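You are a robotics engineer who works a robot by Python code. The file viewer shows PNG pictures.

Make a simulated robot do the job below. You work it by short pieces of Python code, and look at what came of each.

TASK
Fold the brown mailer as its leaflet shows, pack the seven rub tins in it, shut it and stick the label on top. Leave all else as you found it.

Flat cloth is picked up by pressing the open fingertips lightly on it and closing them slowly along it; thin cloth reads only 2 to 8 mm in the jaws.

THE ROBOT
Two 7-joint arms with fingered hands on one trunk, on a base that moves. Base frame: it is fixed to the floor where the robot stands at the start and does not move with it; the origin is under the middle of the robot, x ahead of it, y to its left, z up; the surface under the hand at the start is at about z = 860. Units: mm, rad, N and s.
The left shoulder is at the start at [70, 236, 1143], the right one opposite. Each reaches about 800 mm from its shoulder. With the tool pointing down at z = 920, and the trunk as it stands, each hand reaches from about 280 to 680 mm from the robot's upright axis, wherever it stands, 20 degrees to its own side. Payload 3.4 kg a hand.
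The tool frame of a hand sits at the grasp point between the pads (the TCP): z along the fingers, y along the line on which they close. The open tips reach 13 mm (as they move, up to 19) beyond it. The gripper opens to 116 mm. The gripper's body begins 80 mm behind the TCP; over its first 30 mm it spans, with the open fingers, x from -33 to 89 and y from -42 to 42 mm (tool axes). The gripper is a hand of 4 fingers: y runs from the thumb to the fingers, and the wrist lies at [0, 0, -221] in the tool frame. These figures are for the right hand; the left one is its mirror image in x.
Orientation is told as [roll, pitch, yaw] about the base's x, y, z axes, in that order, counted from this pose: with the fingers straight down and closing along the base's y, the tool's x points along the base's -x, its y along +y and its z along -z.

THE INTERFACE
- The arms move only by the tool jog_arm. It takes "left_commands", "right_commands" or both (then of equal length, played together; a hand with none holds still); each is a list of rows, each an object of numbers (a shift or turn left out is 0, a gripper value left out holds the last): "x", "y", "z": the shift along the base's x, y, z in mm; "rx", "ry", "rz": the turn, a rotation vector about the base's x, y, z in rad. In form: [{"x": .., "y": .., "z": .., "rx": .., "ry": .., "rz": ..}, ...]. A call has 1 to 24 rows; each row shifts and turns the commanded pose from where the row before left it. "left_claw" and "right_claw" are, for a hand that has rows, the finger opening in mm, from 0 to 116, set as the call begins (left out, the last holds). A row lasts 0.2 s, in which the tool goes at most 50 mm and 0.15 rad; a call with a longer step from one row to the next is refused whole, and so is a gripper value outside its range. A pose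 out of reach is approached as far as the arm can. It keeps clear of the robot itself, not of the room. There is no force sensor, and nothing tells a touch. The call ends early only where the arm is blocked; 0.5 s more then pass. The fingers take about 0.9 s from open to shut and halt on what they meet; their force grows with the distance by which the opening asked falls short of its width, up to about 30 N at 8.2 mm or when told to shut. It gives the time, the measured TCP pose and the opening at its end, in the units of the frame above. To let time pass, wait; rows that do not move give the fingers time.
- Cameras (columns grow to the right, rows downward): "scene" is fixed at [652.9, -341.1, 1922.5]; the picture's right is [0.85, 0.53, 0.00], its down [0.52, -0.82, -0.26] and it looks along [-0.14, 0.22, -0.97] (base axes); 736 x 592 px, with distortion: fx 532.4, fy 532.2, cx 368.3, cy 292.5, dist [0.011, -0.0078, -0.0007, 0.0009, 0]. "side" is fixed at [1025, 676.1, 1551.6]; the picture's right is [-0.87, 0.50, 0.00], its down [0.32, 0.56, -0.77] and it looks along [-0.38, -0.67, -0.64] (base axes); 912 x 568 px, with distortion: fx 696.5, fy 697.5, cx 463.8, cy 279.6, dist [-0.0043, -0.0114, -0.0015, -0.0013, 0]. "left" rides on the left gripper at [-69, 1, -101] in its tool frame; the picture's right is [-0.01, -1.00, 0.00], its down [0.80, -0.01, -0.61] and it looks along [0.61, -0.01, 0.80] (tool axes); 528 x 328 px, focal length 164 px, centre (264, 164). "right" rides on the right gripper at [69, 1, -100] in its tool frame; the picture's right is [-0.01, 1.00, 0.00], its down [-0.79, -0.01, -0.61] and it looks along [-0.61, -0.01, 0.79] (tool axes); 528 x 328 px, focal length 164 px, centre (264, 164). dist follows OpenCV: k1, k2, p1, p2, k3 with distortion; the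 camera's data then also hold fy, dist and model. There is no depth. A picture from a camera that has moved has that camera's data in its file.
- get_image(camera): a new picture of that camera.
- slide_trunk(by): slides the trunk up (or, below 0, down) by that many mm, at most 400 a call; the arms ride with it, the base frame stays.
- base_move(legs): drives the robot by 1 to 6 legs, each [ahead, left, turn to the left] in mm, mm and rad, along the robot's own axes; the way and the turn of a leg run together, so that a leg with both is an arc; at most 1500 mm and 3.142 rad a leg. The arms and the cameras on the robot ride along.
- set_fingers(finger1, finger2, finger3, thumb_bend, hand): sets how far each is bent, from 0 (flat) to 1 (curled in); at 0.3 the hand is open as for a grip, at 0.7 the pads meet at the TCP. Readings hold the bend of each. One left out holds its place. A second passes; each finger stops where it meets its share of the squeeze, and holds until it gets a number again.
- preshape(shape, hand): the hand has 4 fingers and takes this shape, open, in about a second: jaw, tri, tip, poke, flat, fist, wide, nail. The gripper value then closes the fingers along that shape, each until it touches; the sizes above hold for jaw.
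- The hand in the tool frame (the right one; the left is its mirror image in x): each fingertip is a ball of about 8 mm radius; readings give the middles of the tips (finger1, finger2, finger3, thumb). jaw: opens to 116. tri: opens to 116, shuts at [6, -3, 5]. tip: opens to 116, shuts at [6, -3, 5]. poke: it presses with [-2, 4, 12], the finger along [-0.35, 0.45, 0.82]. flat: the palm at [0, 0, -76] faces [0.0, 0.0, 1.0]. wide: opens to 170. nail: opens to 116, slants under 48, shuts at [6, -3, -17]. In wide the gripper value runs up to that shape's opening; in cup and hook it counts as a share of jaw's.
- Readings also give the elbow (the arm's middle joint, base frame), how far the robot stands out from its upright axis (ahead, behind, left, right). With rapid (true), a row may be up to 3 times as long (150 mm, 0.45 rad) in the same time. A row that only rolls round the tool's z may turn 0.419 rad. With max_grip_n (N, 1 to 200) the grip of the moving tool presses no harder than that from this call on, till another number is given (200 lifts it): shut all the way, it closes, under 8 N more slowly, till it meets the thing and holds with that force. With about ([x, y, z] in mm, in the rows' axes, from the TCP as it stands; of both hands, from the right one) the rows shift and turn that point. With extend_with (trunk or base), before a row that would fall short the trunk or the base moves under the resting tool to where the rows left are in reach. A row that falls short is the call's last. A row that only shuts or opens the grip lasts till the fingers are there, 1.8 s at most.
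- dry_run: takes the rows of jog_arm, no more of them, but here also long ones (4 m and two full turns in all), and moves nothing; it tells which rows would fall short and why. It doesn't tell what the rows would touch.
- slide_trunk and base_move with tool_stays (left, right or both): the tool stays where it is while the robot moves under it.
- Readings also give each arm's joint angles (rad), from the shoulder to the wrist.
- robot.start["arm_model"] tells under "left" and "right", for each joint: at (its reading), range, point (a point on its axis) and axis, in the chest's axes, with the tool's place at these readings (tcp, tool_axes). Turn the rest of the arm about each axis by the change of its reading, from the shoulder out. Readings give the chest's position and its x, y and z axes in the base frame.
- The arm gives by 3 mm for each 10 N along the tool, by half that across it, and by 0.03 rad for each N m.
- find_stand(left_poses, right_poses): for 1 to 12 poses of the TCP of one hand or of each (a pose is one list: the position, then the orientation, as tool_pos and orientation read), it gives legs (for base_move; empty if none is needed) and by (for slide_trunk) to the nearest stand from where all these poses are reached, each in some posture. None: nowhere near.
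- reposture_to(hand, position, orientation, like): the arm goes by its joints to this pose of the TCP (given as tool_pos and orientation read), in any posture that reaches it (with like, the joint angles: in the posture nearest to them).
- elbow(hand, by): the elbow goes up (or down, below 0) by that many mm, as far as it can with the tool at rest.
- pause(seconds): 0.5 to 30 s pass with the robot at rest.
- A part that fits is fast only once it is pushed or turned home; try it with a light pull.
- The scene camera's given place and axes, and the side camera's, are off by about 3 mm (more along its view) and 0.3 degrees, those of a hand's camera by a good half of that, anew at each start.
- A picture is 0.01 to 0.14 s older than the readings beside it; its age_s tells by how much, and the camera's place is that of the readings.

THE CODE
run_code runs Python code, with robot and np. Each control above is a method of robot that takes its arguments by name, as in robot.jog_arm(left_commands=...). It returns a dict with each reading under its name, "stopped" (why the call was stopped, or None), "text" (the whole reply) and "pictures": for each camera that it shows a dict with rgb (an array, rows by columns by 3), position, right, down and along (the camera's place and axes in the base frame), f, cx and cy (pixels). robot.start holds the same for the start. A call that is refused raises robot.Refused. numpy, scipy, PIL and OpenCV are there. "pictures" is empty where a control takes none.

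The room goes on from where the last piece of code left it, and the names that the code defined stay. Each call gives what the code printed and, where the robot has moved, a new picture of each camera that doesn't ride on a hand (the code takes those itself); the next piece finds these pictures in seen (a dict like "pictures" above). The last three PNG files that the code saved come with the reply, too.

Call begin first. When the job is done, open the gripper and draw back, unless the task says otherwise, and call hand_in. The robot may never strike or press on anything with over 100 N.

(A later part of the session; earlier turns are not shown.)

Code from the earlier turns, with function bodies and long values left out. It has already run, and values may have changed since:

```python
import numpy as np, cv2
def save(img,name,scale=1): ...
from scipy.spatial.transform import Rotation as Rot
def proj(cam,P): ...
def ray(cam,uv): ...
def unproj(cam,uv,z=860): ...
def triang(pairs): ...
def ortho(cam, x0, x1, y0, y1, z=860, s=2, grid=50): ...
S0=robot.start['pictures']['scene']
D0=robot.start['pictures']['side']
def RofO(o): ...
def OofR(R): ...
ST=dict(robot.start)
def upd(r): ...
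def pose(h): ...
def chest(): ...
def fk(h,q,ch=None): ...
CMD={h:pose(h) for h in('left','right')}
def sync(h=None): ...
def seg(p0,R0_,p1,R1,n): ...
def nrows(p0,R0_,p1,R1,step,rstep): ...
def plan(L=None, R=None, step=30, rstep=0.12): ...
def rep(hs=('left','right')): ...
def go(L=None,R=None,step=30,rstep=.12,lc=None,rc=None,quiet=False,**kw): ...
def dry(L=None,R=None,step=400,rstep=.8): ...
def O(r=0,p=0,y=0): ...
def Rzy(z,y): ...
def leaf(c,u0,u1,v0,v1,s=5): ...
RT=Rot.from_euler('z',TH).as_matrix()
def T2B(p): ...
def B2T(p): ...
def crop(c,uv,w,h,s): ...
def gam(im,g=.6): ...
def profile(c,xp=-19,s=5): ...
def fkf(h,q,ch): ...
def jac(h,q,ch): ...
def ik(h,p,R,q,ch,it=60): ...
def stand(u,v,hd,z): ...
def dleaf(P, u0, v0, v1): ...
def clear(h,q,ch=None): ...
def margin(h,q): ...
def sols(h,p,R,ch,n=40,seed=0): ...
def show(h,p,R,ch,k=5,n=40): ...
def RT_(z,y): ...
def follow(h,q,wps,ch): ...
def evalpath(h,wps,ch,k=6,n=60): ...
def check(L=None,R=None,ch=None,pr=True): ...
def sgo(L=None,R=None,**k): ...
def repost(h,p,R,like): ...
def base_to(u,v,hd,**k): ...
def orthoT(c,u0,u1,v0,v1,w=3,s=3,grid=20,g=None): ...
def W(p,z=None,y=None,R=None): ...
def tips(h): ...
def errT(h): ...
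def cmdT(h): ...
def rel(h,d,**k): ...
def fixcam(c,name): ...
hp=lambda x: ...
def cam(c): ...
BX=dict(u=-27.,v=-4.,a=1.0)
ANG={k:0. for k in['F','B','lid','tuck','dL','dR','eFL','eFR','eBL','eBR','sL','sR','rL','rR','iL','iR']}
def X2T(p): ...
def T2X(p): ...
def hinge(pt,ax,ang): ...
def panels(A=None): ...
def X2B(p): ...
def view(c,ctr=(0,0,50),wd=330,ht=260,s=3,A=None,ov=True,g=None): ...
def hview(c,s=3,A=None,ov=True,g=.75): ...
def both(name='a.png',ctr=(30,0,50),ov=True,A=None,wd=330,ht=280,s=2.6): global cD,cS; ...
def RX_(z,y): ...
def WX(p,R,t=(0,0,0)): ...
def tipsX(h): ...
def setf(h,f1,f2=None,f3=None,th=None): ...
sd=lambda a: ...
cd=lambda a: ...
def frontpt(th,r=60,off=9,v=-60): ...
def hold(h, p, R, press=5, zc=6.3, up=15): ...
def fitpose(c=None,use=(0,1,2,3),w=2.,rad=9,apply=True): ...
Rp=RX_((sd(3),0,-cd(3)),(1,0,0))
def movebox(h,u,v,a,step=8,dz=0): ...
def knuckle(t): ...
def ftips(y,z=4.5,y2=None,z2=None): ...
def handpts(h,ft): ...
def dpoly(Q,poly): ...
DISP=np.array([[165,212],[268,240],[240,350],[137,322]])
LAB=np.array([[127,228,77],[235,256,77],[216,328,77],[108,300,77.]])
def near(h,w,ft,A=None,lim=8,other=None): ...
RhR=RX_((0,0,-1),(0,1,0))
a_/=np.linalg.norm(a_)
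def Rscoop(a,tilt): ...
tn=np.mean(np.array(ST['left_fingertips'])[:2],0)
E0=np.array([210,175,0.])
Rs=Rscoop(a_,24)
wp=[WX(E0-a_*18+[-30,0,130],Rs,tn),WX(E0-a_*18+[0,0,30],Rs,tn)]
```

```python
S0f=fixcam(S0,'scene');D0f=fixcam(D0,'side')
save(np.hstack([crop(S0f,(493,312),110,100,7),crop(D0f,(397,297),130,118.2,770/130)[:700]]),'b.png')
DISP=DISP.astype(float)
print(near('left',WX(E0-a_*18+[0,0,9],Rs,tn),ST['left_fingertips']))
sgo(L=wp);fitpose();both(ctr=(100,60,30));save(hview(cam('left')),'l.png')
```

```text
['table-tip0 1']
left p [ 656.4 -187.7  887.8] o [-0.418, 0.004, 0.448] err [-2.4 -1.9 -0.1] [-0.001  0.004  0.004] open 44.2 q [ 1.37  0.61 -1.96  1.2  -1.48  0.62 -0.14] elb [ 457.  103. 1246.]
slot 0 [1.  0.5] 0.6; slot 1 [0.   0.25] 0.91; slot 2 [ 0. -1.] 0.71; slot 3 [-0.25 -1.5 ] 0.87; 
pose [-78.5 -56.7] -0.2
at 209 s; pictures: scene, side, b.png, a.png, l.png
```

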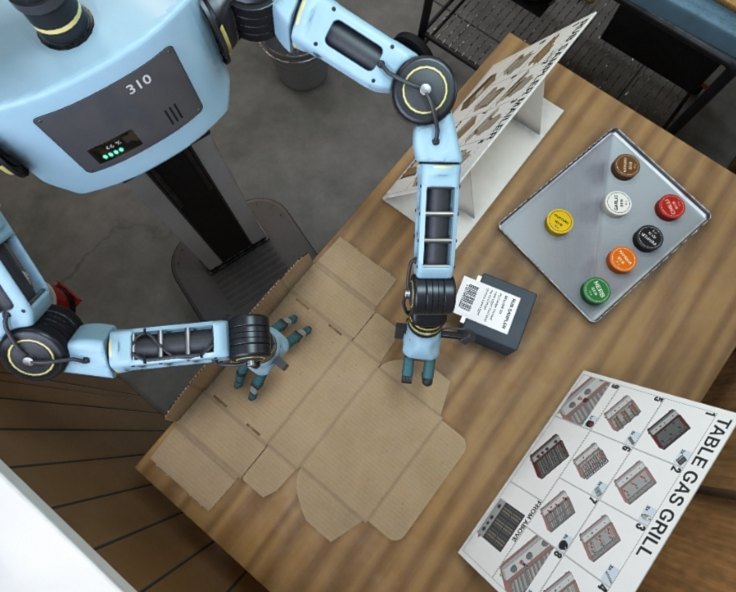

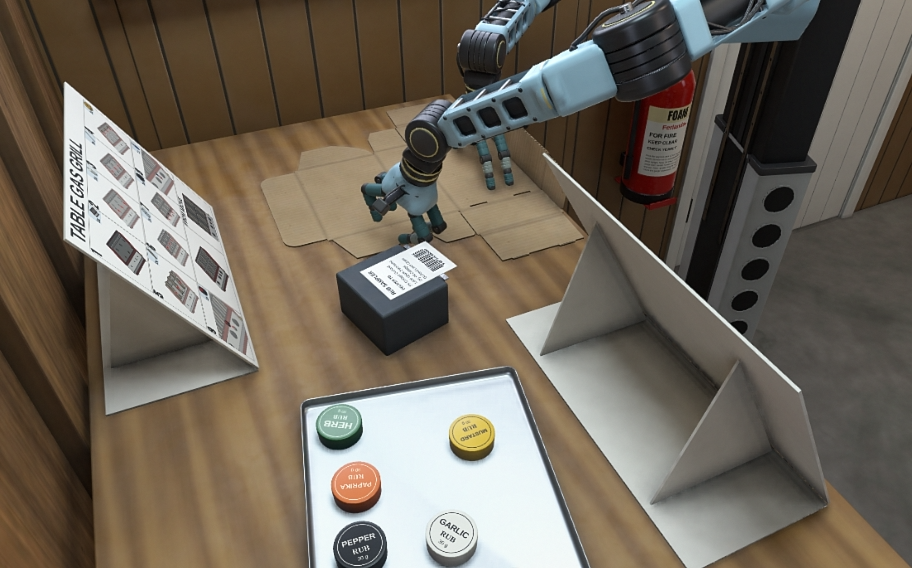

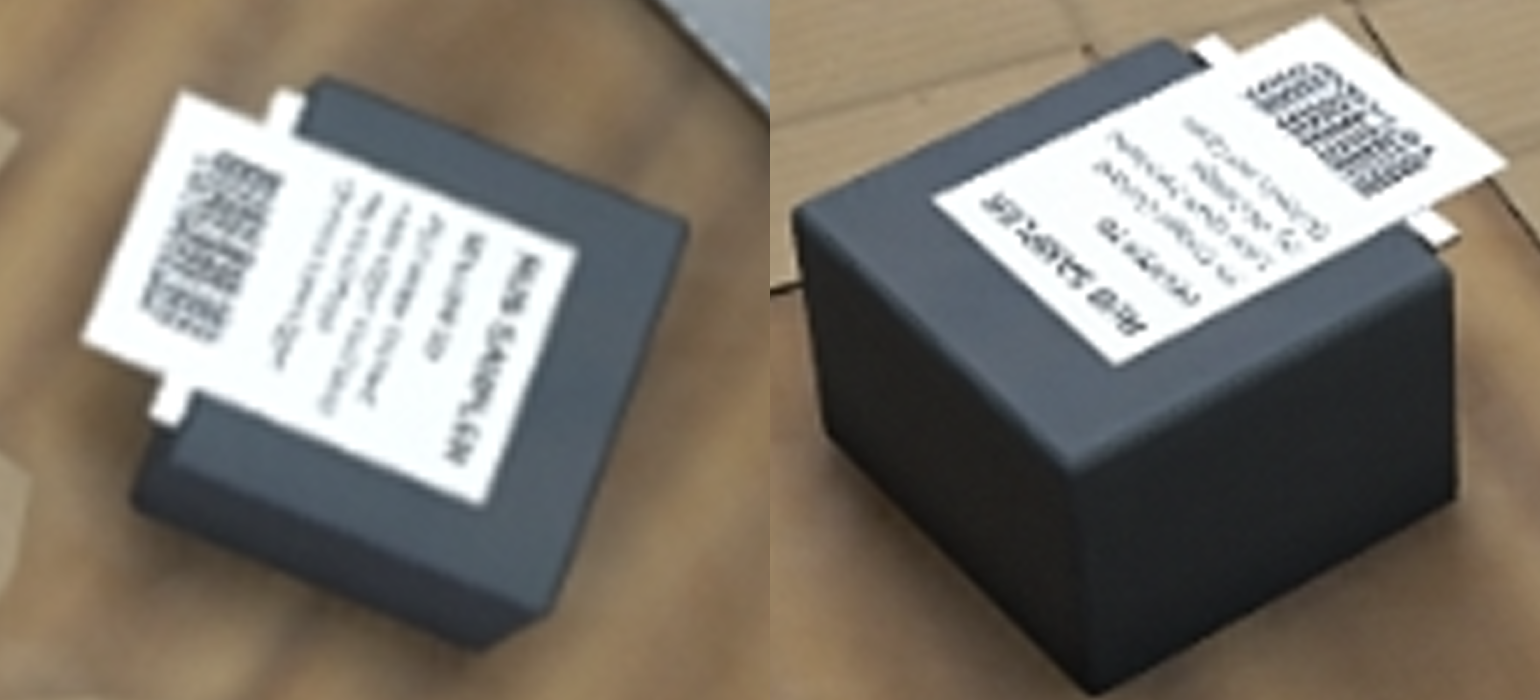

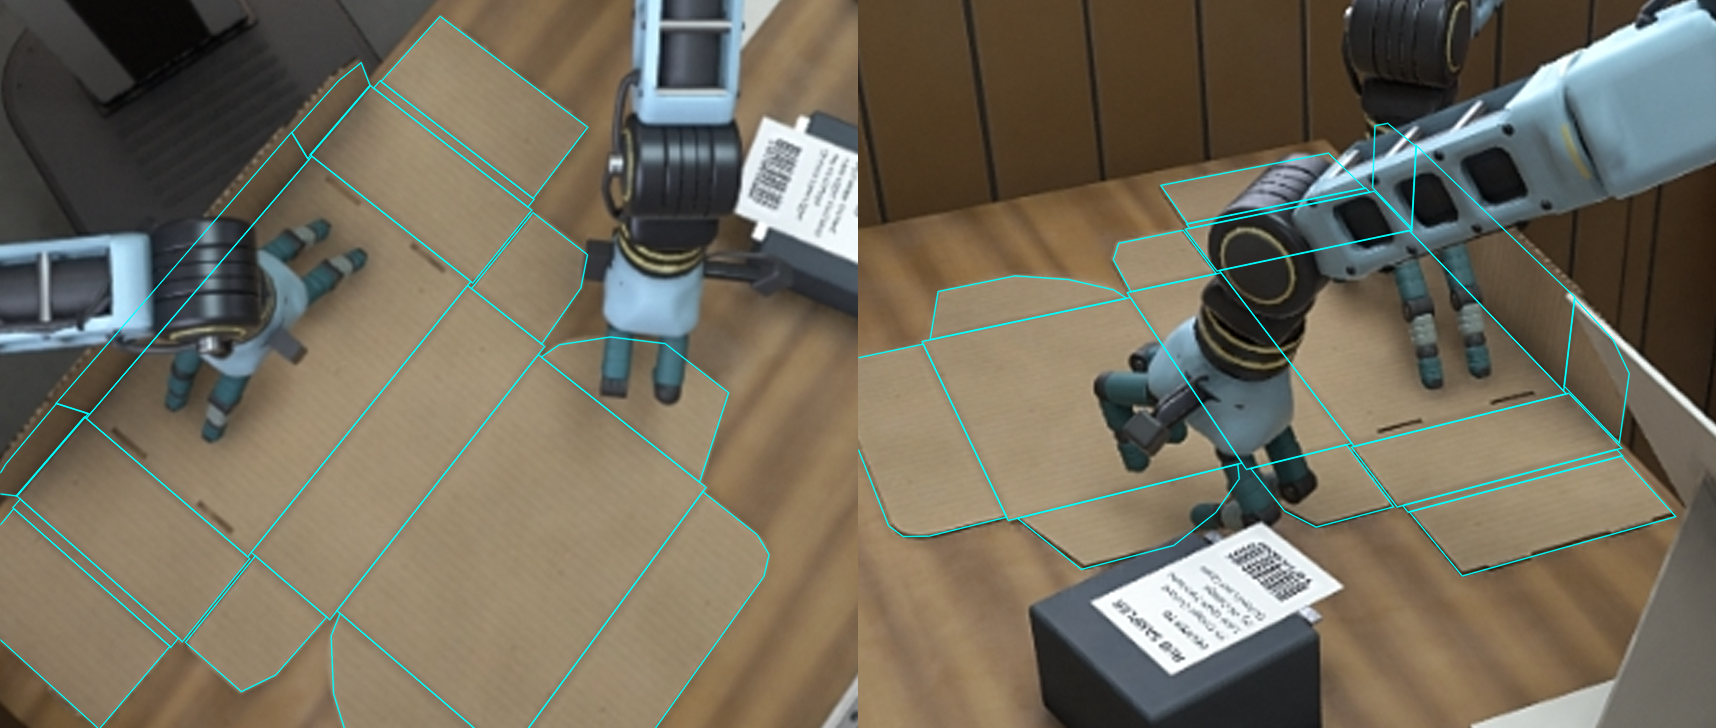

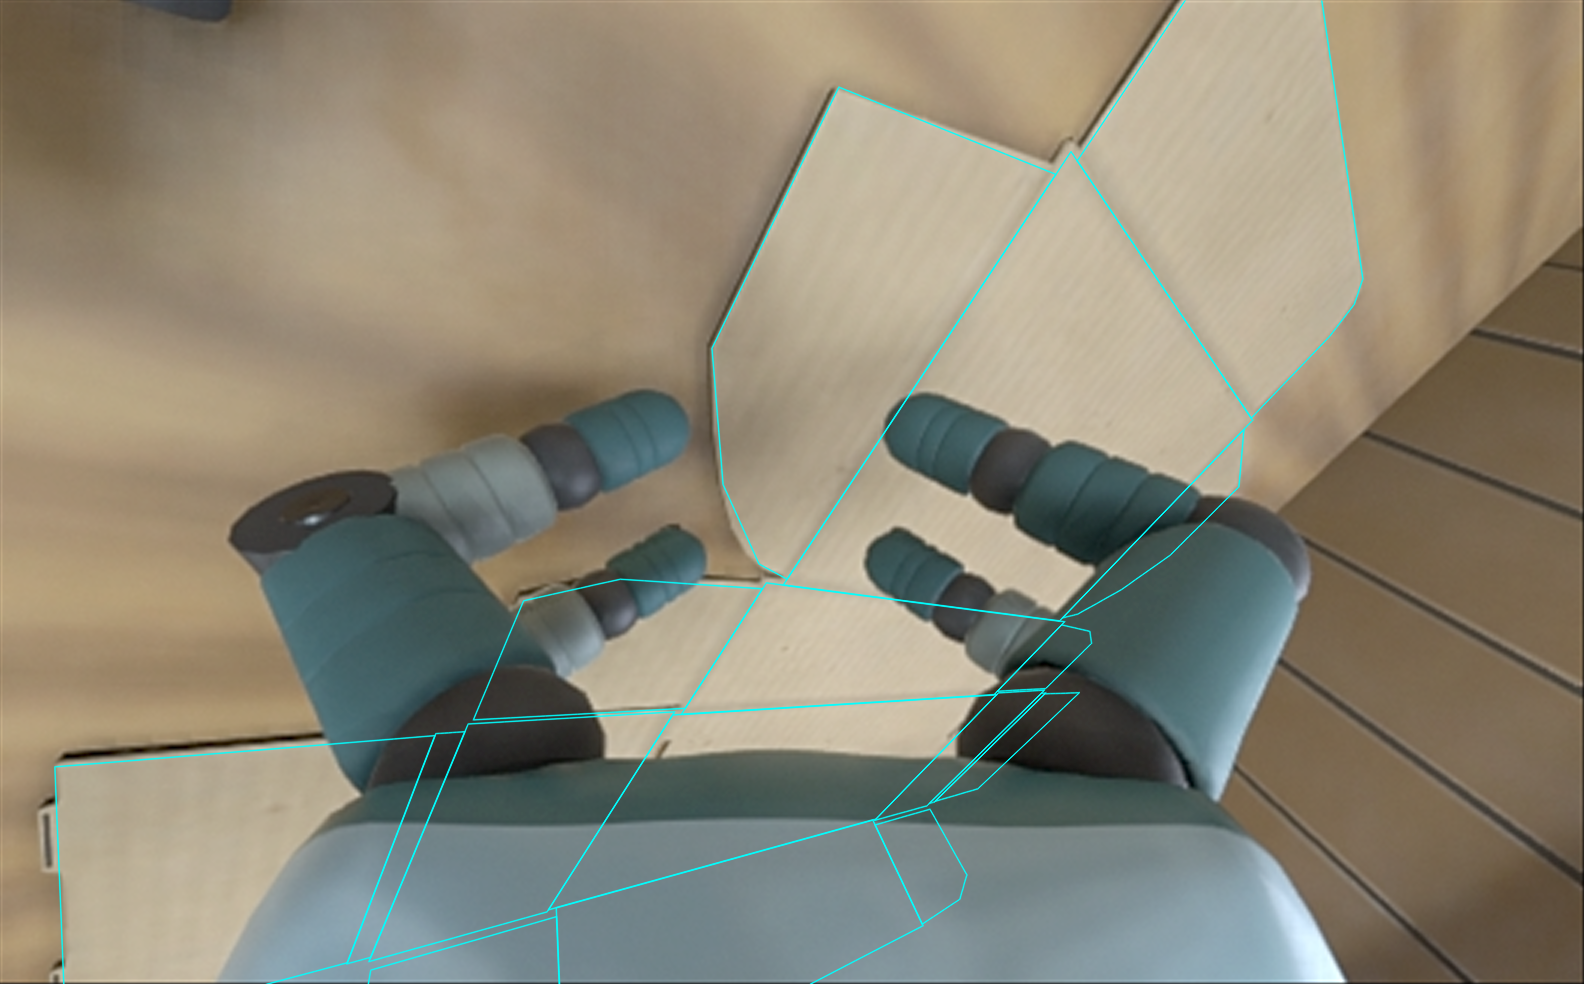

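```python
e=errT('left');CMD['left']=(CMD['left'][0]+RT@e*.6,CMD['left'][1])
sgo(L=[WX(E0-a_*15+[0,0,13],Rs,tn)],step=8,quiet=True)
for i in range(7):
    rel('left',(0,0,-1),quiet=True);print(np.round(errT('left'),1),np.round(tipsX('left')[:2,2],1),ST['left_opening'])
ims=[]
for i in range(3):
    rel('left',a_*8,step=3,quiet=True);print(np.round(errT('left'),1),np.round(tipsX('left')[:2],1).tolist(),ST['left_opening'])
    ims.append(gam(crop(cam('left'),(240,140),130,130,4),.75))
save(np.hstack(ims),'l.png');fitpose(apply=False)
```

```text
[ 0.5  0.3 -1.9] [ 9.  10.8] 44.2
[ 0.5  0.3 -1. ] [ 8.9 10.7] 44.2
[ 2.   0.  -0.6] [ 8.3 10.1] 44.2
[ 1.9 -0.1 -0.1] [7.8 9.6] 44.2
[ 1.3 -0.3  0.4] [8.9 9.1] 44.3
[ 1.2 -0.2  1. ] [8.5 8.7] 43.9
[ 1.7 -0.2  1.4] [7.9 8.2] 43.8
[-0.1  0.6  1.9] [[221.9, 192.9, 8.5], [189.4, 171.5, 8.7]] 43.9
[0.  2.8 2.1] [[225.6, 188.3, 8.8], [193.8, 168.3, 8.5]] 44.3
[-0.9  3.8  2.4] [[228.9, 182.5, 9.2], [197.1, 162.6, 8.9]] 44.2
slot 0 [4.5 0. ] 0.67; slot 1 [ 3.   -2.25] 0.9; slot 2 [-3.  -1.5] 0.68; slot 3 [-3.   -3.75] 0.88; 
pose [-78.1 -58.6] -1.74
at 217 s; pictures: scene, side, l.png
```

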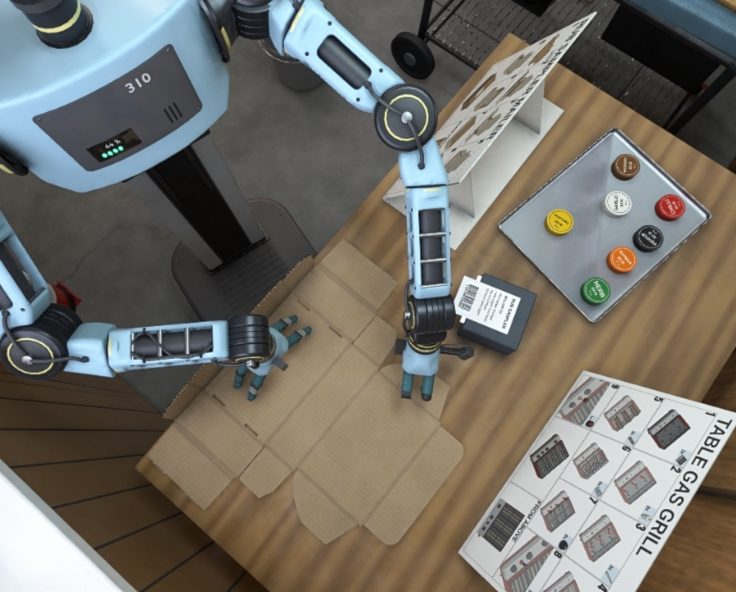

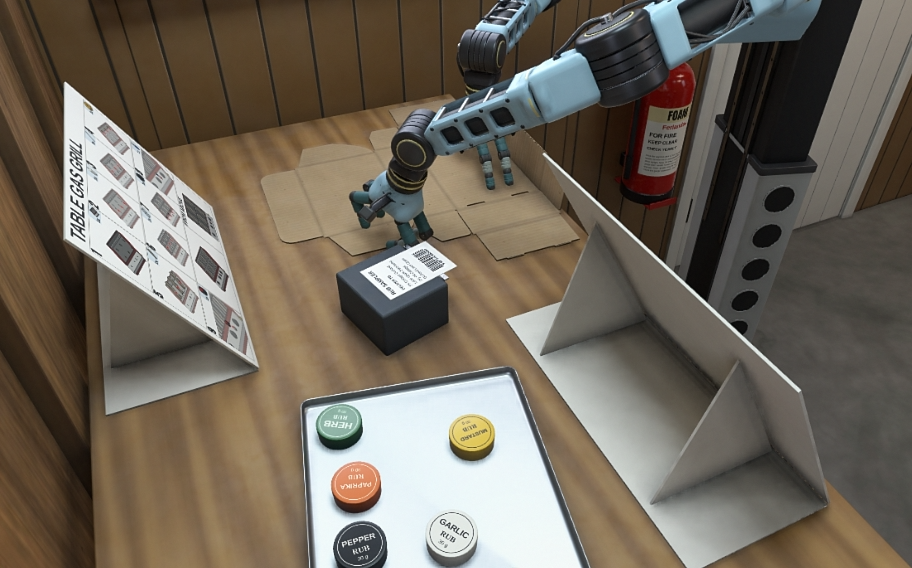

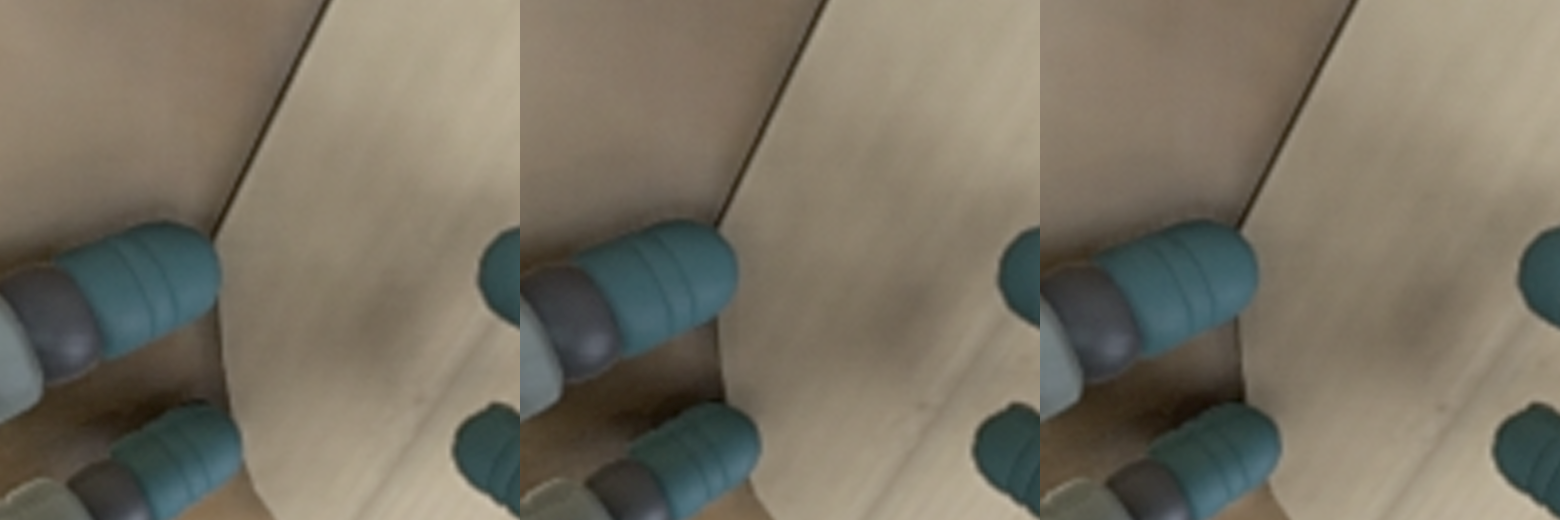

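```python
ims=[]
for d in[(0,0,4),(1,-1.7,4),(1,-1.7,5)]:
    rel('left',d,step=2,quiet=True);print(np.round(errT('left'),1),np.round(tipsX('left')[:2],1).tolist(),ST['left_opening'])
    ims.append(gam(crop(cam('left'),(240,120),130,180,4),.75))
save(np.hstack(ims),'l.png');fitpose();both(ctr=(100,60,30))
```

```text
[0.1 2.2 0.6] [[229.7, 180.2, 9.7], [198.8, 160.9, 9.8]] 44.8
[ 0.3  0.3 -1.5] [[232.0, 176.4, 13.7], [200.2, 157.4, 11.5]] 44.4
[ 0.8  0.1 -0.2] [[233.4, 174.6, 20.0], [200.6, 154.9, 19.2]] 43.9
slot 0 [ 7.5 -0.5] 0.67; slot 1 [ 6.5  -3.75] 0.89; slot 2 [-3.5  -1.75] 0.71; slot 3 [-3.5  -5.25] 0.85; 
pose [-76.8 -59.5] -2.59
at 220 s; pictures: scene, side, l.png, a.png
```

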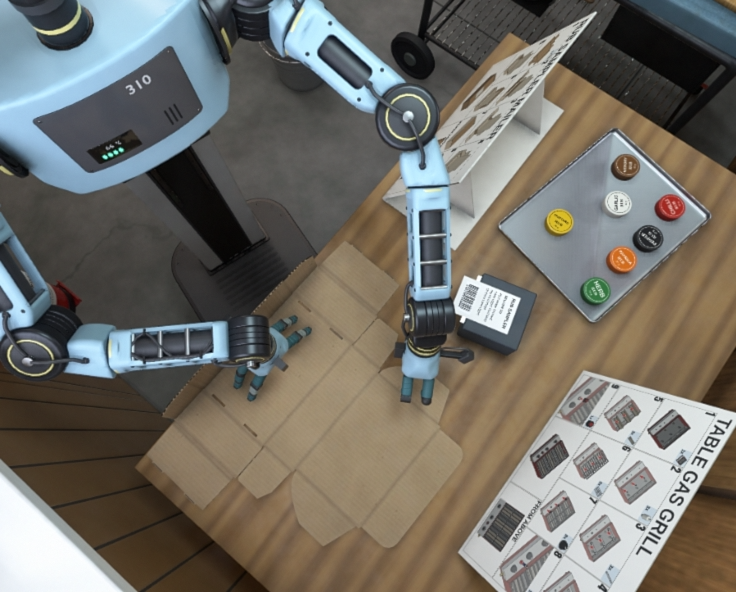

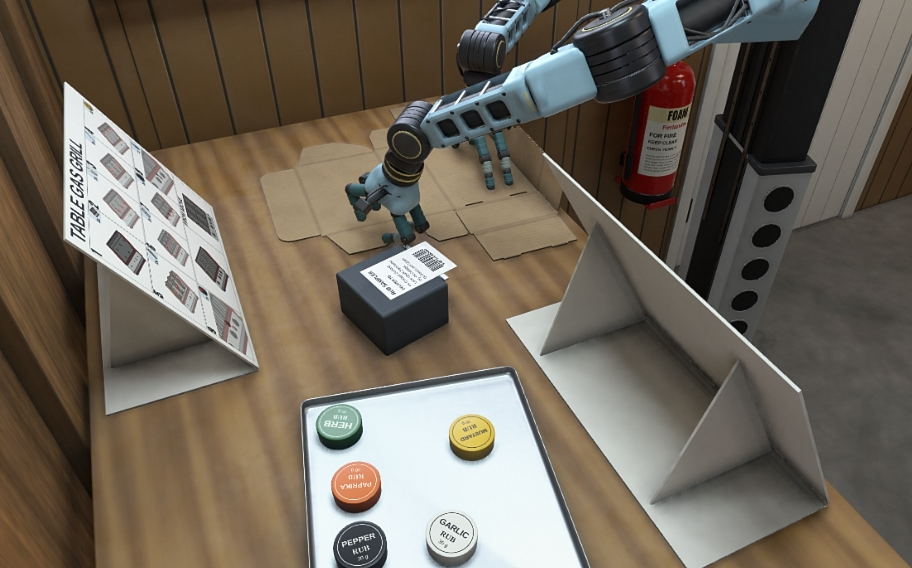

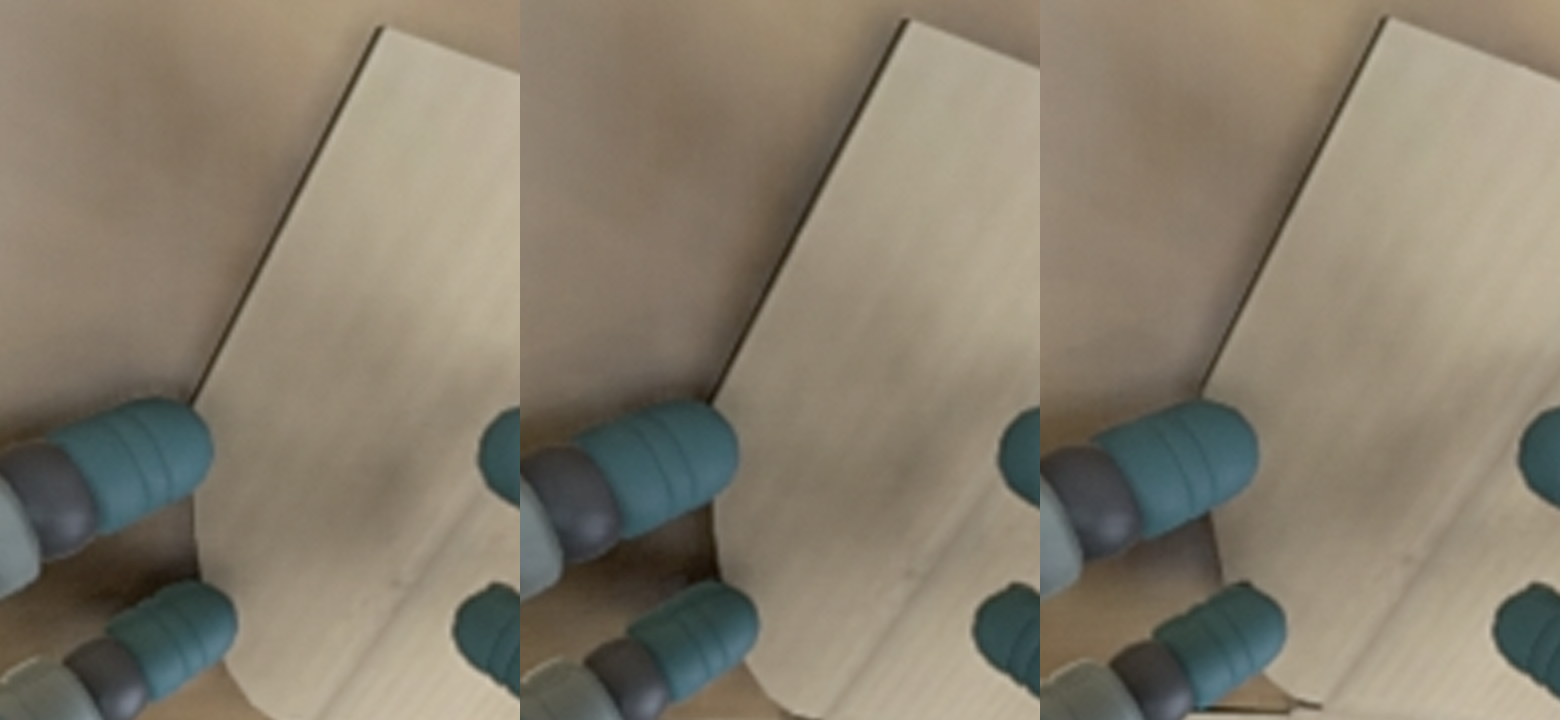

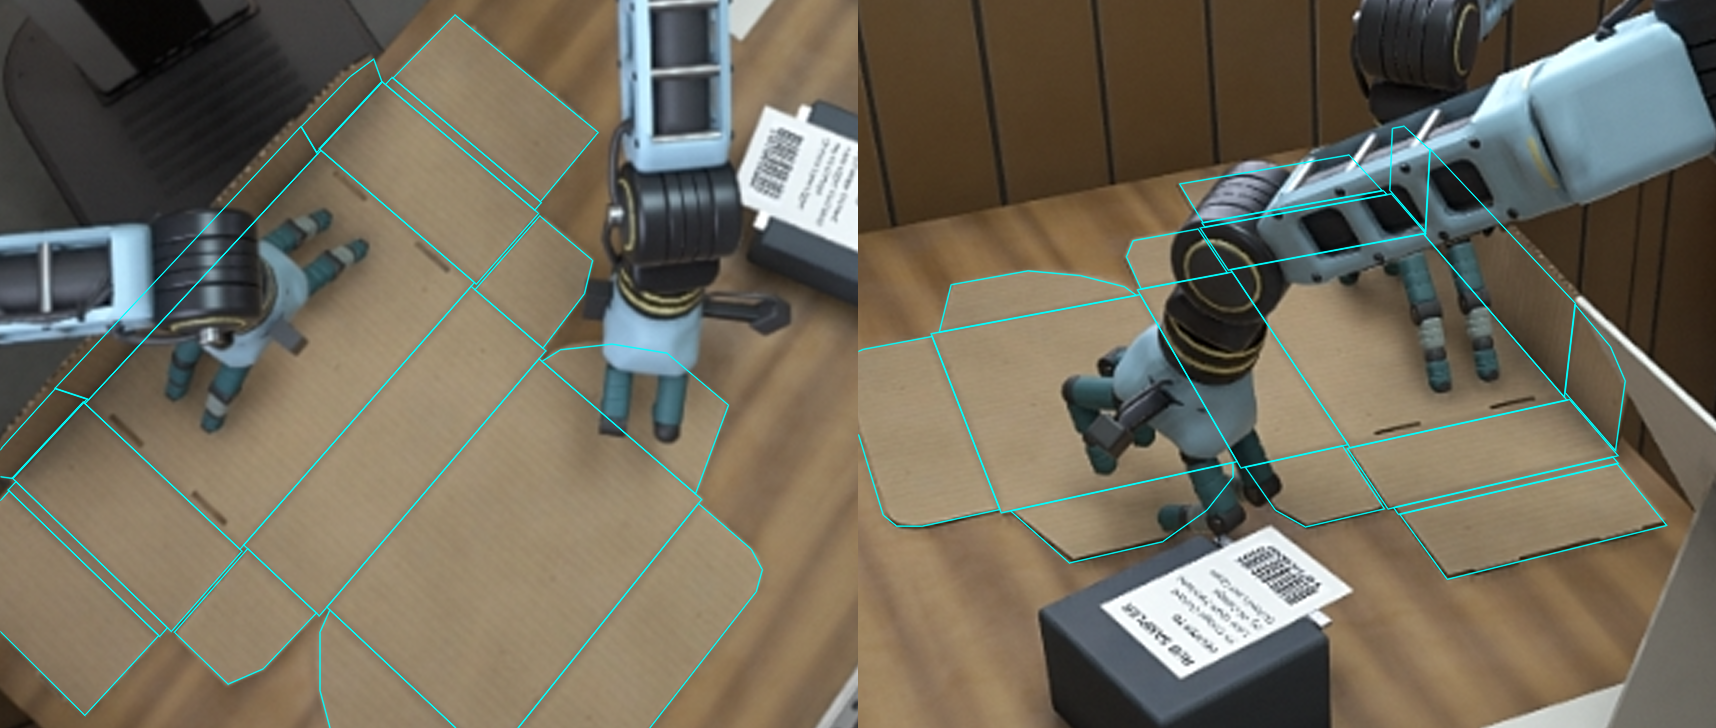

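```python
sgo(L=[(CMD['left'][0]+RT@np.array([-20,25,60]),None)])
rel('right',(0,0,55),quiet=True)
wp=[WX((-20,0,110),RX_((.12,0,-1),(1,1,0))),WX((-84,-25,110),RX_((sd(3),0,-cd(3)),(1,0,0)))]
sgo(R=wp,rc=45);fitpose()
Rp=RX_((sd(1),0,-cd(1)),(1,0,0))
sgo(R=[WX((-84,-25,50),Rp)],step=15)
go(R=(None,None),rc=0,max_grip_n=18);print(np.round(tipsX('right'),1))
movebox('right',-80,-56,0)
wl=[WX((-84+d,-25,50+h),RX_((-sd(t),0,-cd(t)),(1,0,0))) for d,h,t in[(7,30,1),(16,60,2),(26,90,4),(38,118,6)]]
check(R=wl)
```

```text
left p [ 655.8 -189.4  937.9] o [-0.419, 0.001, 0.45] err [ 0.4 -1.5  1. ] [-0.001  0.001  0.006] open 43.9 q [ 1.49  0.67 -1.98  1.33 -1.48  0.69 -0.07] elb [ 460.  120. 1273.]
right p [ 341.6 -343.6  969.1] o [0.057, 0.009, -1.72] err [ 0.4 -1.  -0.9] [ 0.008 -0.006  0.001] open 44.6 q [ 0.67  0.56 -1.04  2.08  0.85 -1.82  0.94] elb [ 103. -538. 1124.]
slot 0 [0.25 0.75] 0.73; slot 1 [0. 1.] 0.92; slot 2 [ 0.25 -0.75] 0.63; slot 3 [ 0.25 -0.75] 0.89; 
pose [-76.6 -59.5] -2.56
right p [ 341.2 -346.6  908.5] o [0.016, 0.006, -1.72] err [-0.3 -4.  -1.5] [0.006 0.001 0.   ] open 44.6 q [ 0.61  0.55 -1.11  1.94  0.78 -1.69  0.88] elb [  93. -534. 1108.]
right p [ 341.3 -346.3  908.5] o [0.019, 0.004, -1.719] err [-0.2 -3.7 -1.5] [ 0.004 -0.002  0.001] open 0.8 q [ 0.61  0.55 -1.11  1.94  0.78 -1.69  0.88] elb [  93. -534. 1108.]
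[[-77.7  -9.5  45.5]
 [-77.1 -47.5  44.7]
 [-90.7 -47.4  42.9]
 [-91.7 -10.9  44.8]]
right p [ 338.4 -343.   910. ] o [0.026, 0.007, -1.678] err [-0.6 -0.3  0. ] [ 0.006 -0.009 -0.003] open 0.8 q [ 0.61  0.56 -1.12  1.96  0.78 -1.69  0.85] elb [  92. -534. 1109.]
check right reach True margin 0.01 ('sill', 35) qend [ 0.91  0.41 -1.01  1.83  1.11 -1.99  0.87]
at 230 s; pictures: scene, side
```

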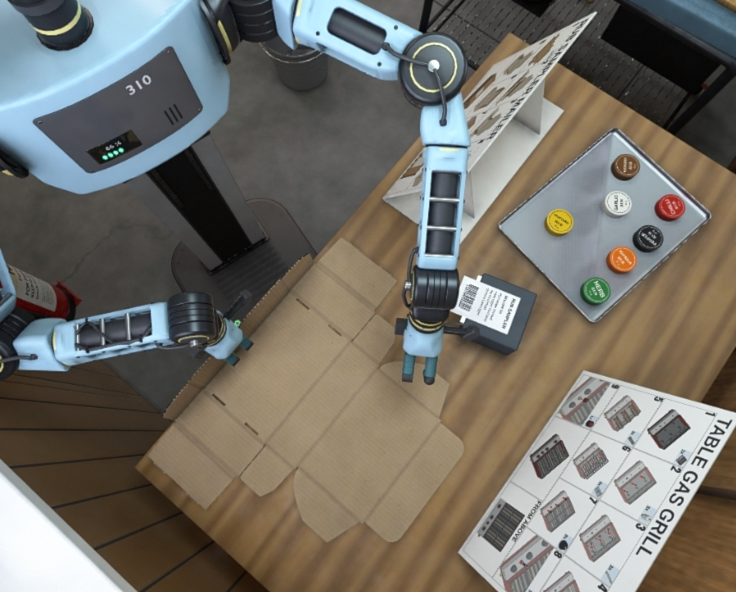

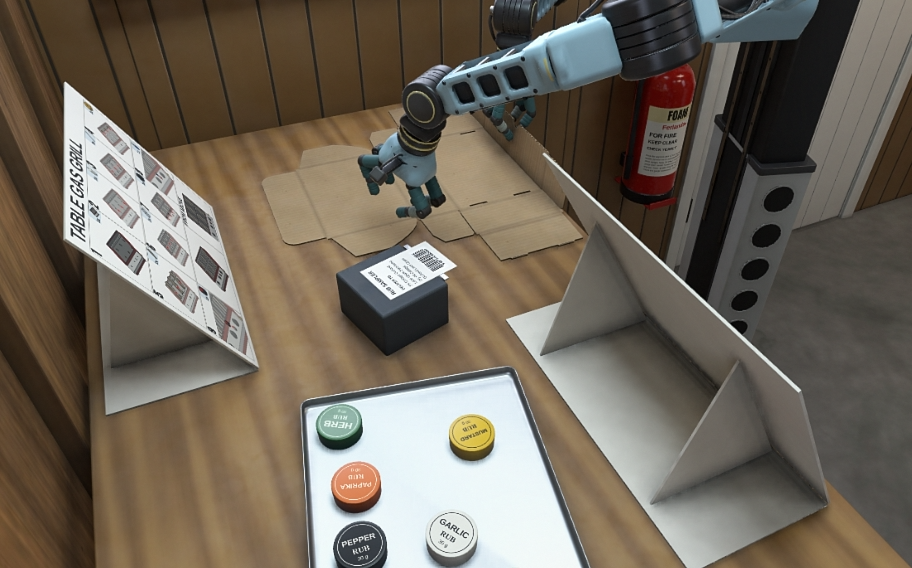

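```python
rel('left',(0,10,50),quiet=True)
upd(robot.set_fingers(finger3=0,thumb_bend=0,hand='left'));upd(robot.pause(seconds=.6));print(ST['left_fingertips'])
wl=[WX((-84+d,-25,50+h),Rp) for d,h in[(7,30),(16,60),(26,90),(38,118)]]
sgo(R=wl,step=10);upd(robot.pause(seconds=.6))
both(ctr=(100,60,30));save(hview(cam('left')),'l.png')
```

```text
[[-19.1, 26.4, -15.4], [19.2, 27.4, -14.9], [19.0, -51.8, -1.3], [-19.1, -90.9, -10.1]]
right p [ 376.6 -348.  1027.2] o [0.019, -0.001, -1.717] err [-0.2 -1.3 -0.8] [-0.001 -0.001  0.003] open 0.9 q [ 1.03  0.54 -1.18  1.96  1.15 -1.8   1.01] elb [ 157. -555. 1189.]
at 238 s; pictures: scene, side, a.png, l.png
```

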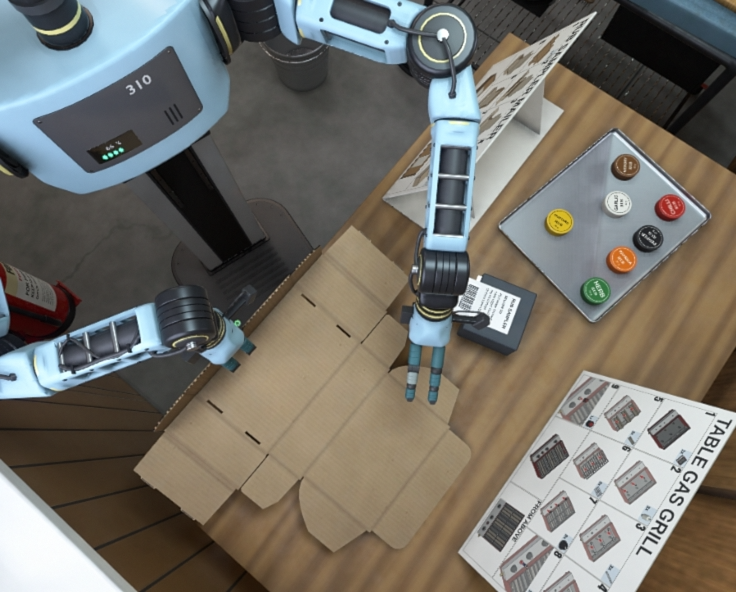

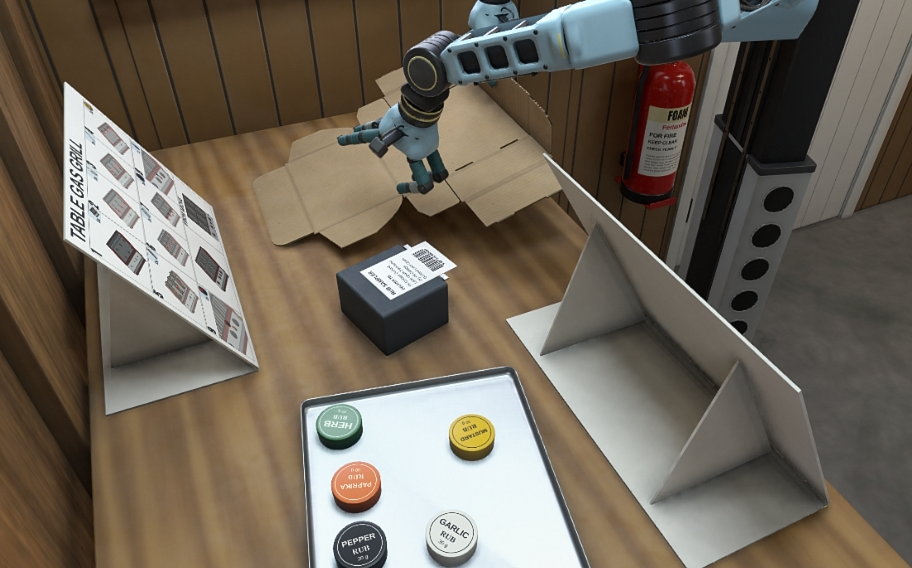

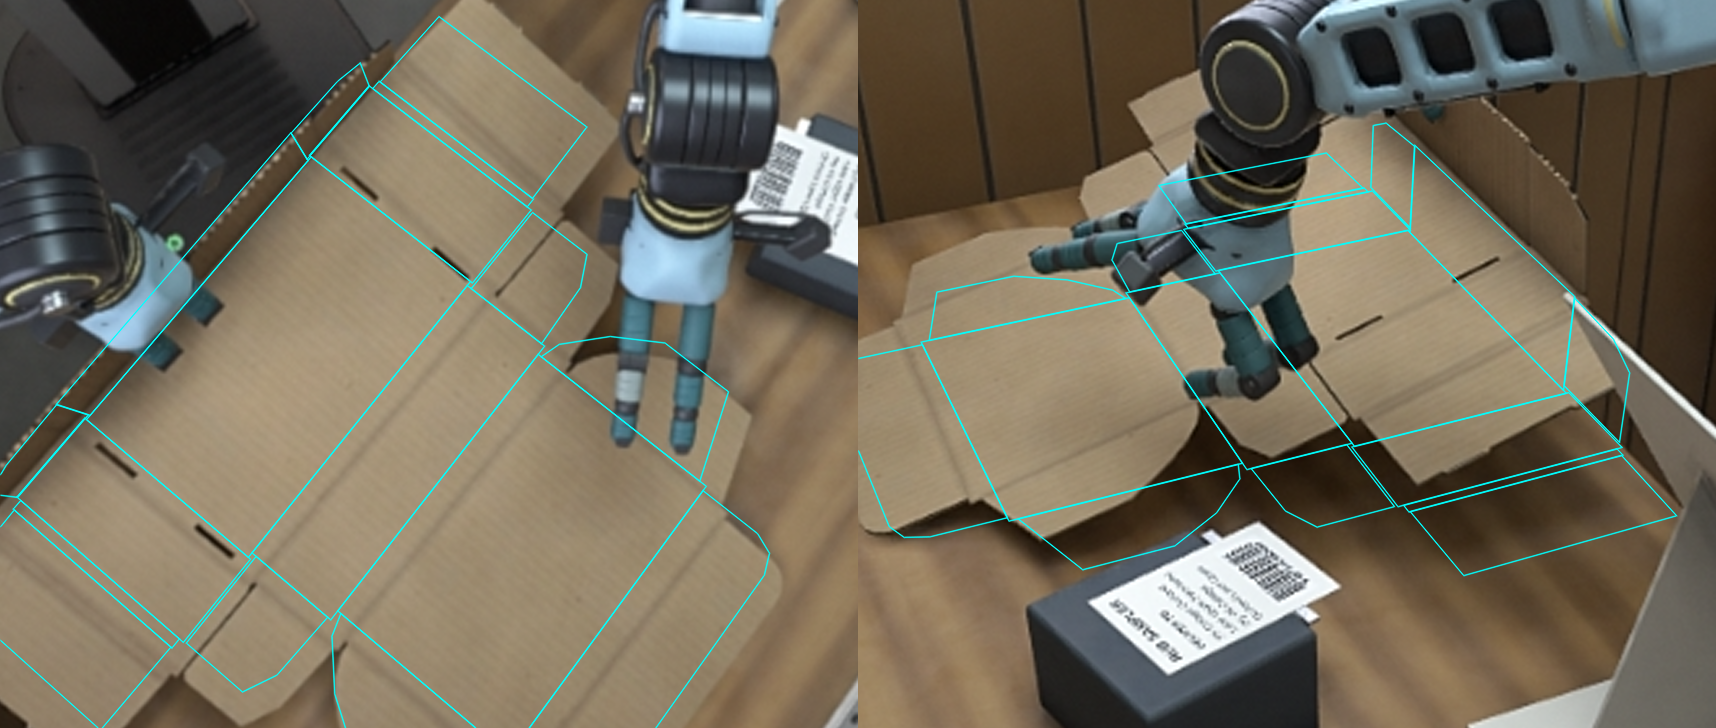

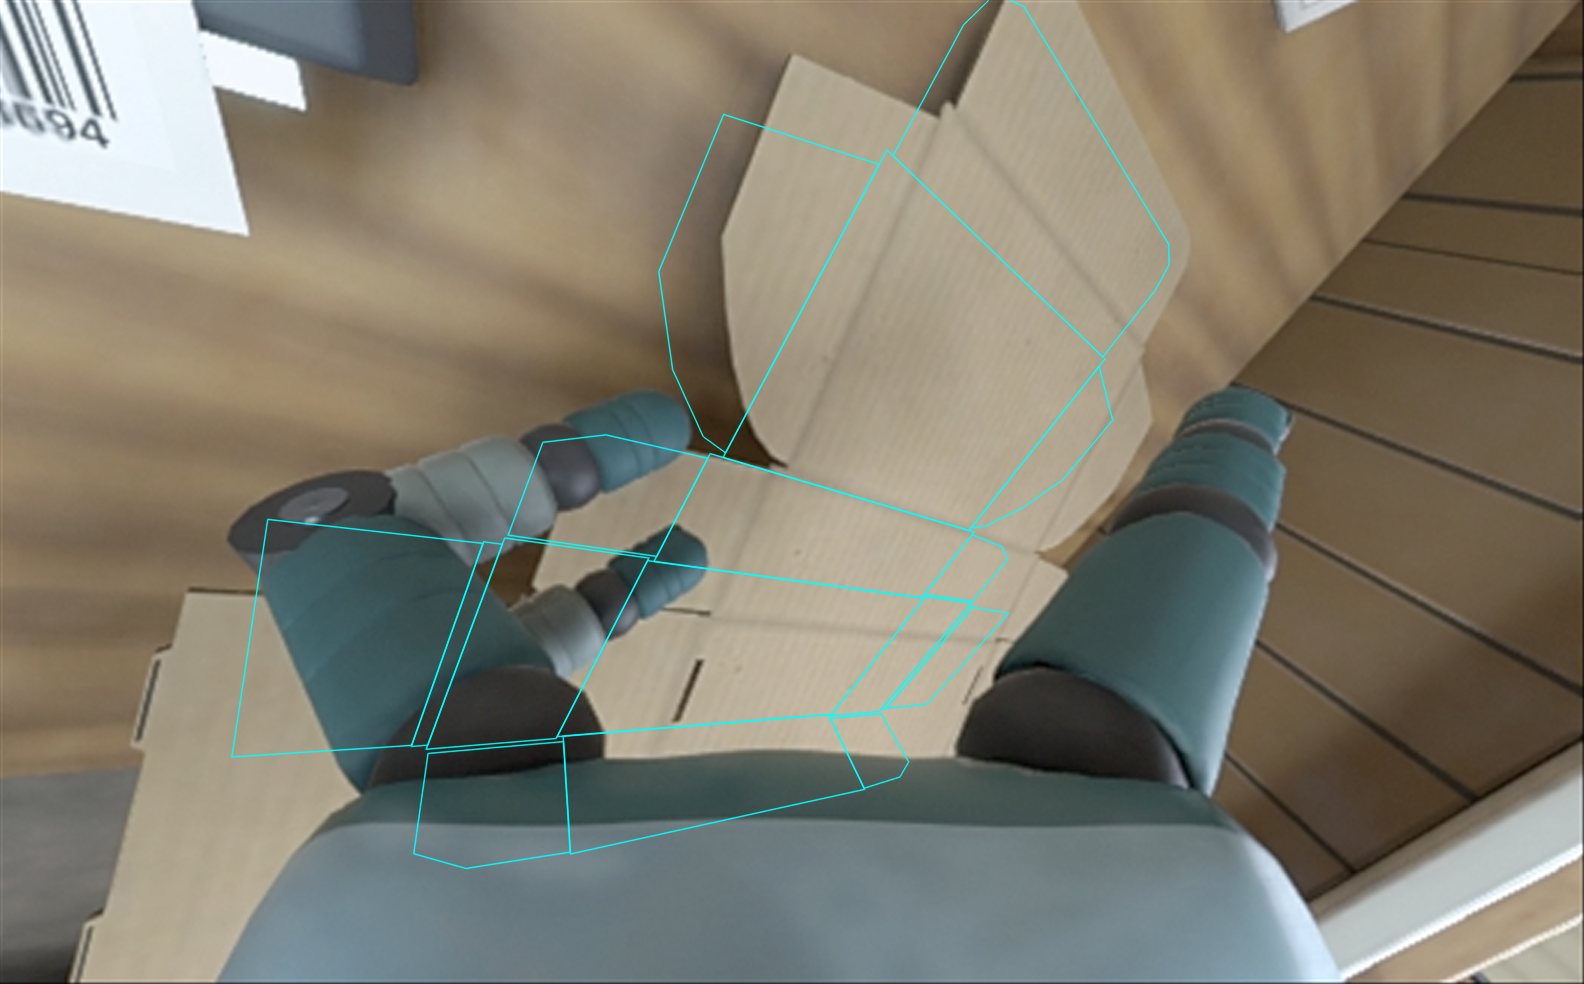

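```python
LB={}
def both(name='a.png',ctr=(30,0,50),ov=True,A=None,wd=330,ht=280,s=2.6):
    global cS,cD
    cS=cam('scene');cD=cam('side');save(np.hstack([view(cS,ctr,wd,ht,s,A,ov),view(cD,ctr,wd,ht,s,A,ov)]),name)
    LB.update(S=proj(cS,X2B(ctr)),D=proj(cD,X2B(ctr)),wd=wd,ht=ht,s=s)
LB.update(S=proj(cS,X2B((100,60,30))),D=proj(cD,X2B((100,60,30))),wd=330,ht=280,s=2.6)
def pS(x,y): return (cS,LB['S']+np.array([x,y])/LB['s']-[LB['wd']/2,LB['ht']/2])
def pD(x,y): return (cD,LB['D']+np.array([x-int(LB['wd']*LB['s']),y])/LB['s']-[LB['wd']/2,LB['ht']/2])
def triX(*pairs):
    p,r=triang(list(pairs));return np.round(T2X(B2T(p)),1),np.round(r,1)
cL=cam('left')
print(triX((cL,np.array([722,236])/3),pD(1130,505)),triX((cL,np.array([792,55])/3),pD(1045,541),pS(750,413)),triX((cL,np.array([535,585])/3),pD(1272,457)))
print(triX((cL,np.array([785,465])/3),pD(1197,408),pS(570,372)))
upd(robot.pause(seconds=.5));print(ST['left_fingertips'])
```

```text
(array([252.2, 180.3,  36. ]), array([0.1, 0.1])) (array([308.5, 179.7,  25.3]), array([1.6, 0.9, 0.3])) (array([160.8, 217.1,  89.8]), array([23.2, 12.9]))
(array([185.4, 118.1,  51.8]), array([1. , 0.2, 0.8]))
[[-19.1, 26.4, -15.4], [19.2, 27.4, -14.9], [18.8, -91.6, -10.6], [-19.1, -92.2, -10.7]]
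at 238 s; pictures: scene, side
```

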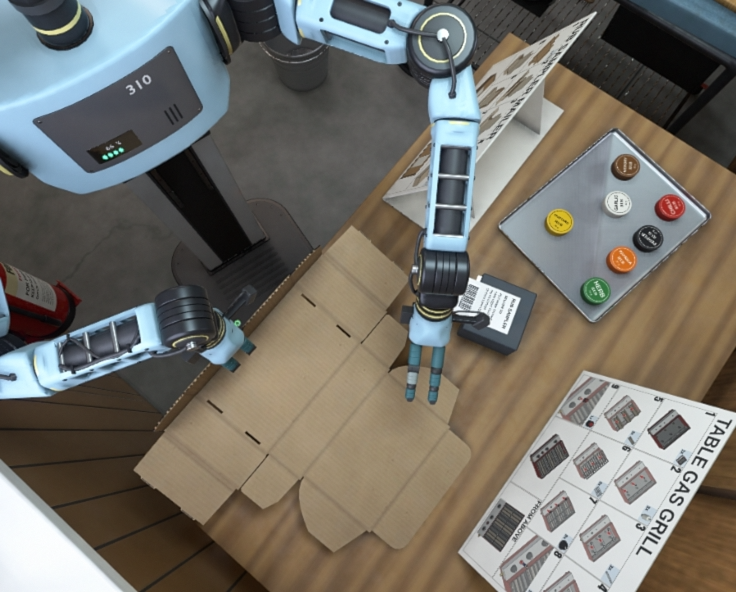

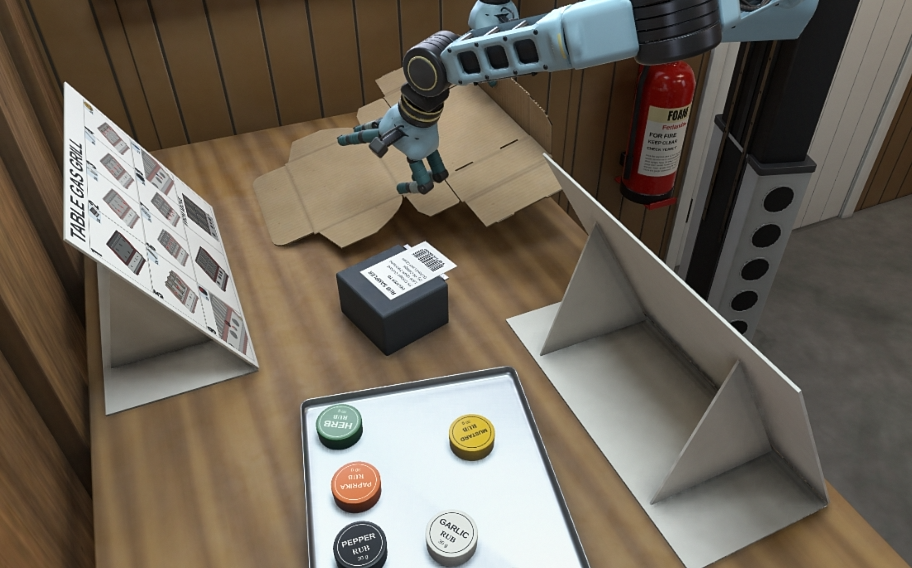

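```python
Rs=Rscoop(a_,30);tn=np.array([0,26.9,-15.1]);ftL=ST['left_fingertips']
E1=np.array([234,170,0.])
wp=[WX(E1-a_*13+[0,0,70],Rs,tn),WX(E1-a_*13+[0,0,14],Rs,tn)]
print(near('left',wp[1],ftL));check(L=wp)
w2=WX(E1+a_*30+[0,0,13],Rs,tn);check(L=wp+[w2])
sgo(L=wp,step=12);c1=cam('left')
sgo(L=[w2],step=8);c2=cam('left')
save(np.vstack([hview(c1,2,ov=False),hview(c2,2,ov=False)]),'l.png');print(np.round(tipsX('left'),1))
```

```text
['dL-tip1 3', 'dL-dist1 7', 'table-tip1 6']
check left reach True margin 0.61 ('disp', 21) qend [ 1.26  0.55 -1.88  1.01 -1.35  0.53 -0.36]
check left reach True margin 0.61 ('disp', 21) qend [ 1.21  0.34 -1.79  0.7  -1.26  0.61 -0.52]
left p [ 684.5 -199.   873.4] o [-0.523, 0.008, 0.448] err [ 1.2 -0.9 -1. ] [-0.003  0.007  0.004] open 104.5 q [ 1.25  0.56 -1.86  1.03 -1.36  0.54 -0.36] elb [ 452.   94. 1217.]
left p [ 702.8 -236.2  871.9] o [-0.523, 0.006, 0.448] err [ 1.   0.8 -1.5] [-0.002  0.006  0.004] open 104.5 q [ 1.2   0.36 -1.77  0.72 -1.27  0.62 -0.52] elb [ 445.   38. 1206.]
[[266.9 155.   11.9]
 [233.9 135.4  11.2]
 [289.8  46.2  66.9]
 [322.3  65.7  67.1]]
at 243 s; pictures: scene, side, l.png
```

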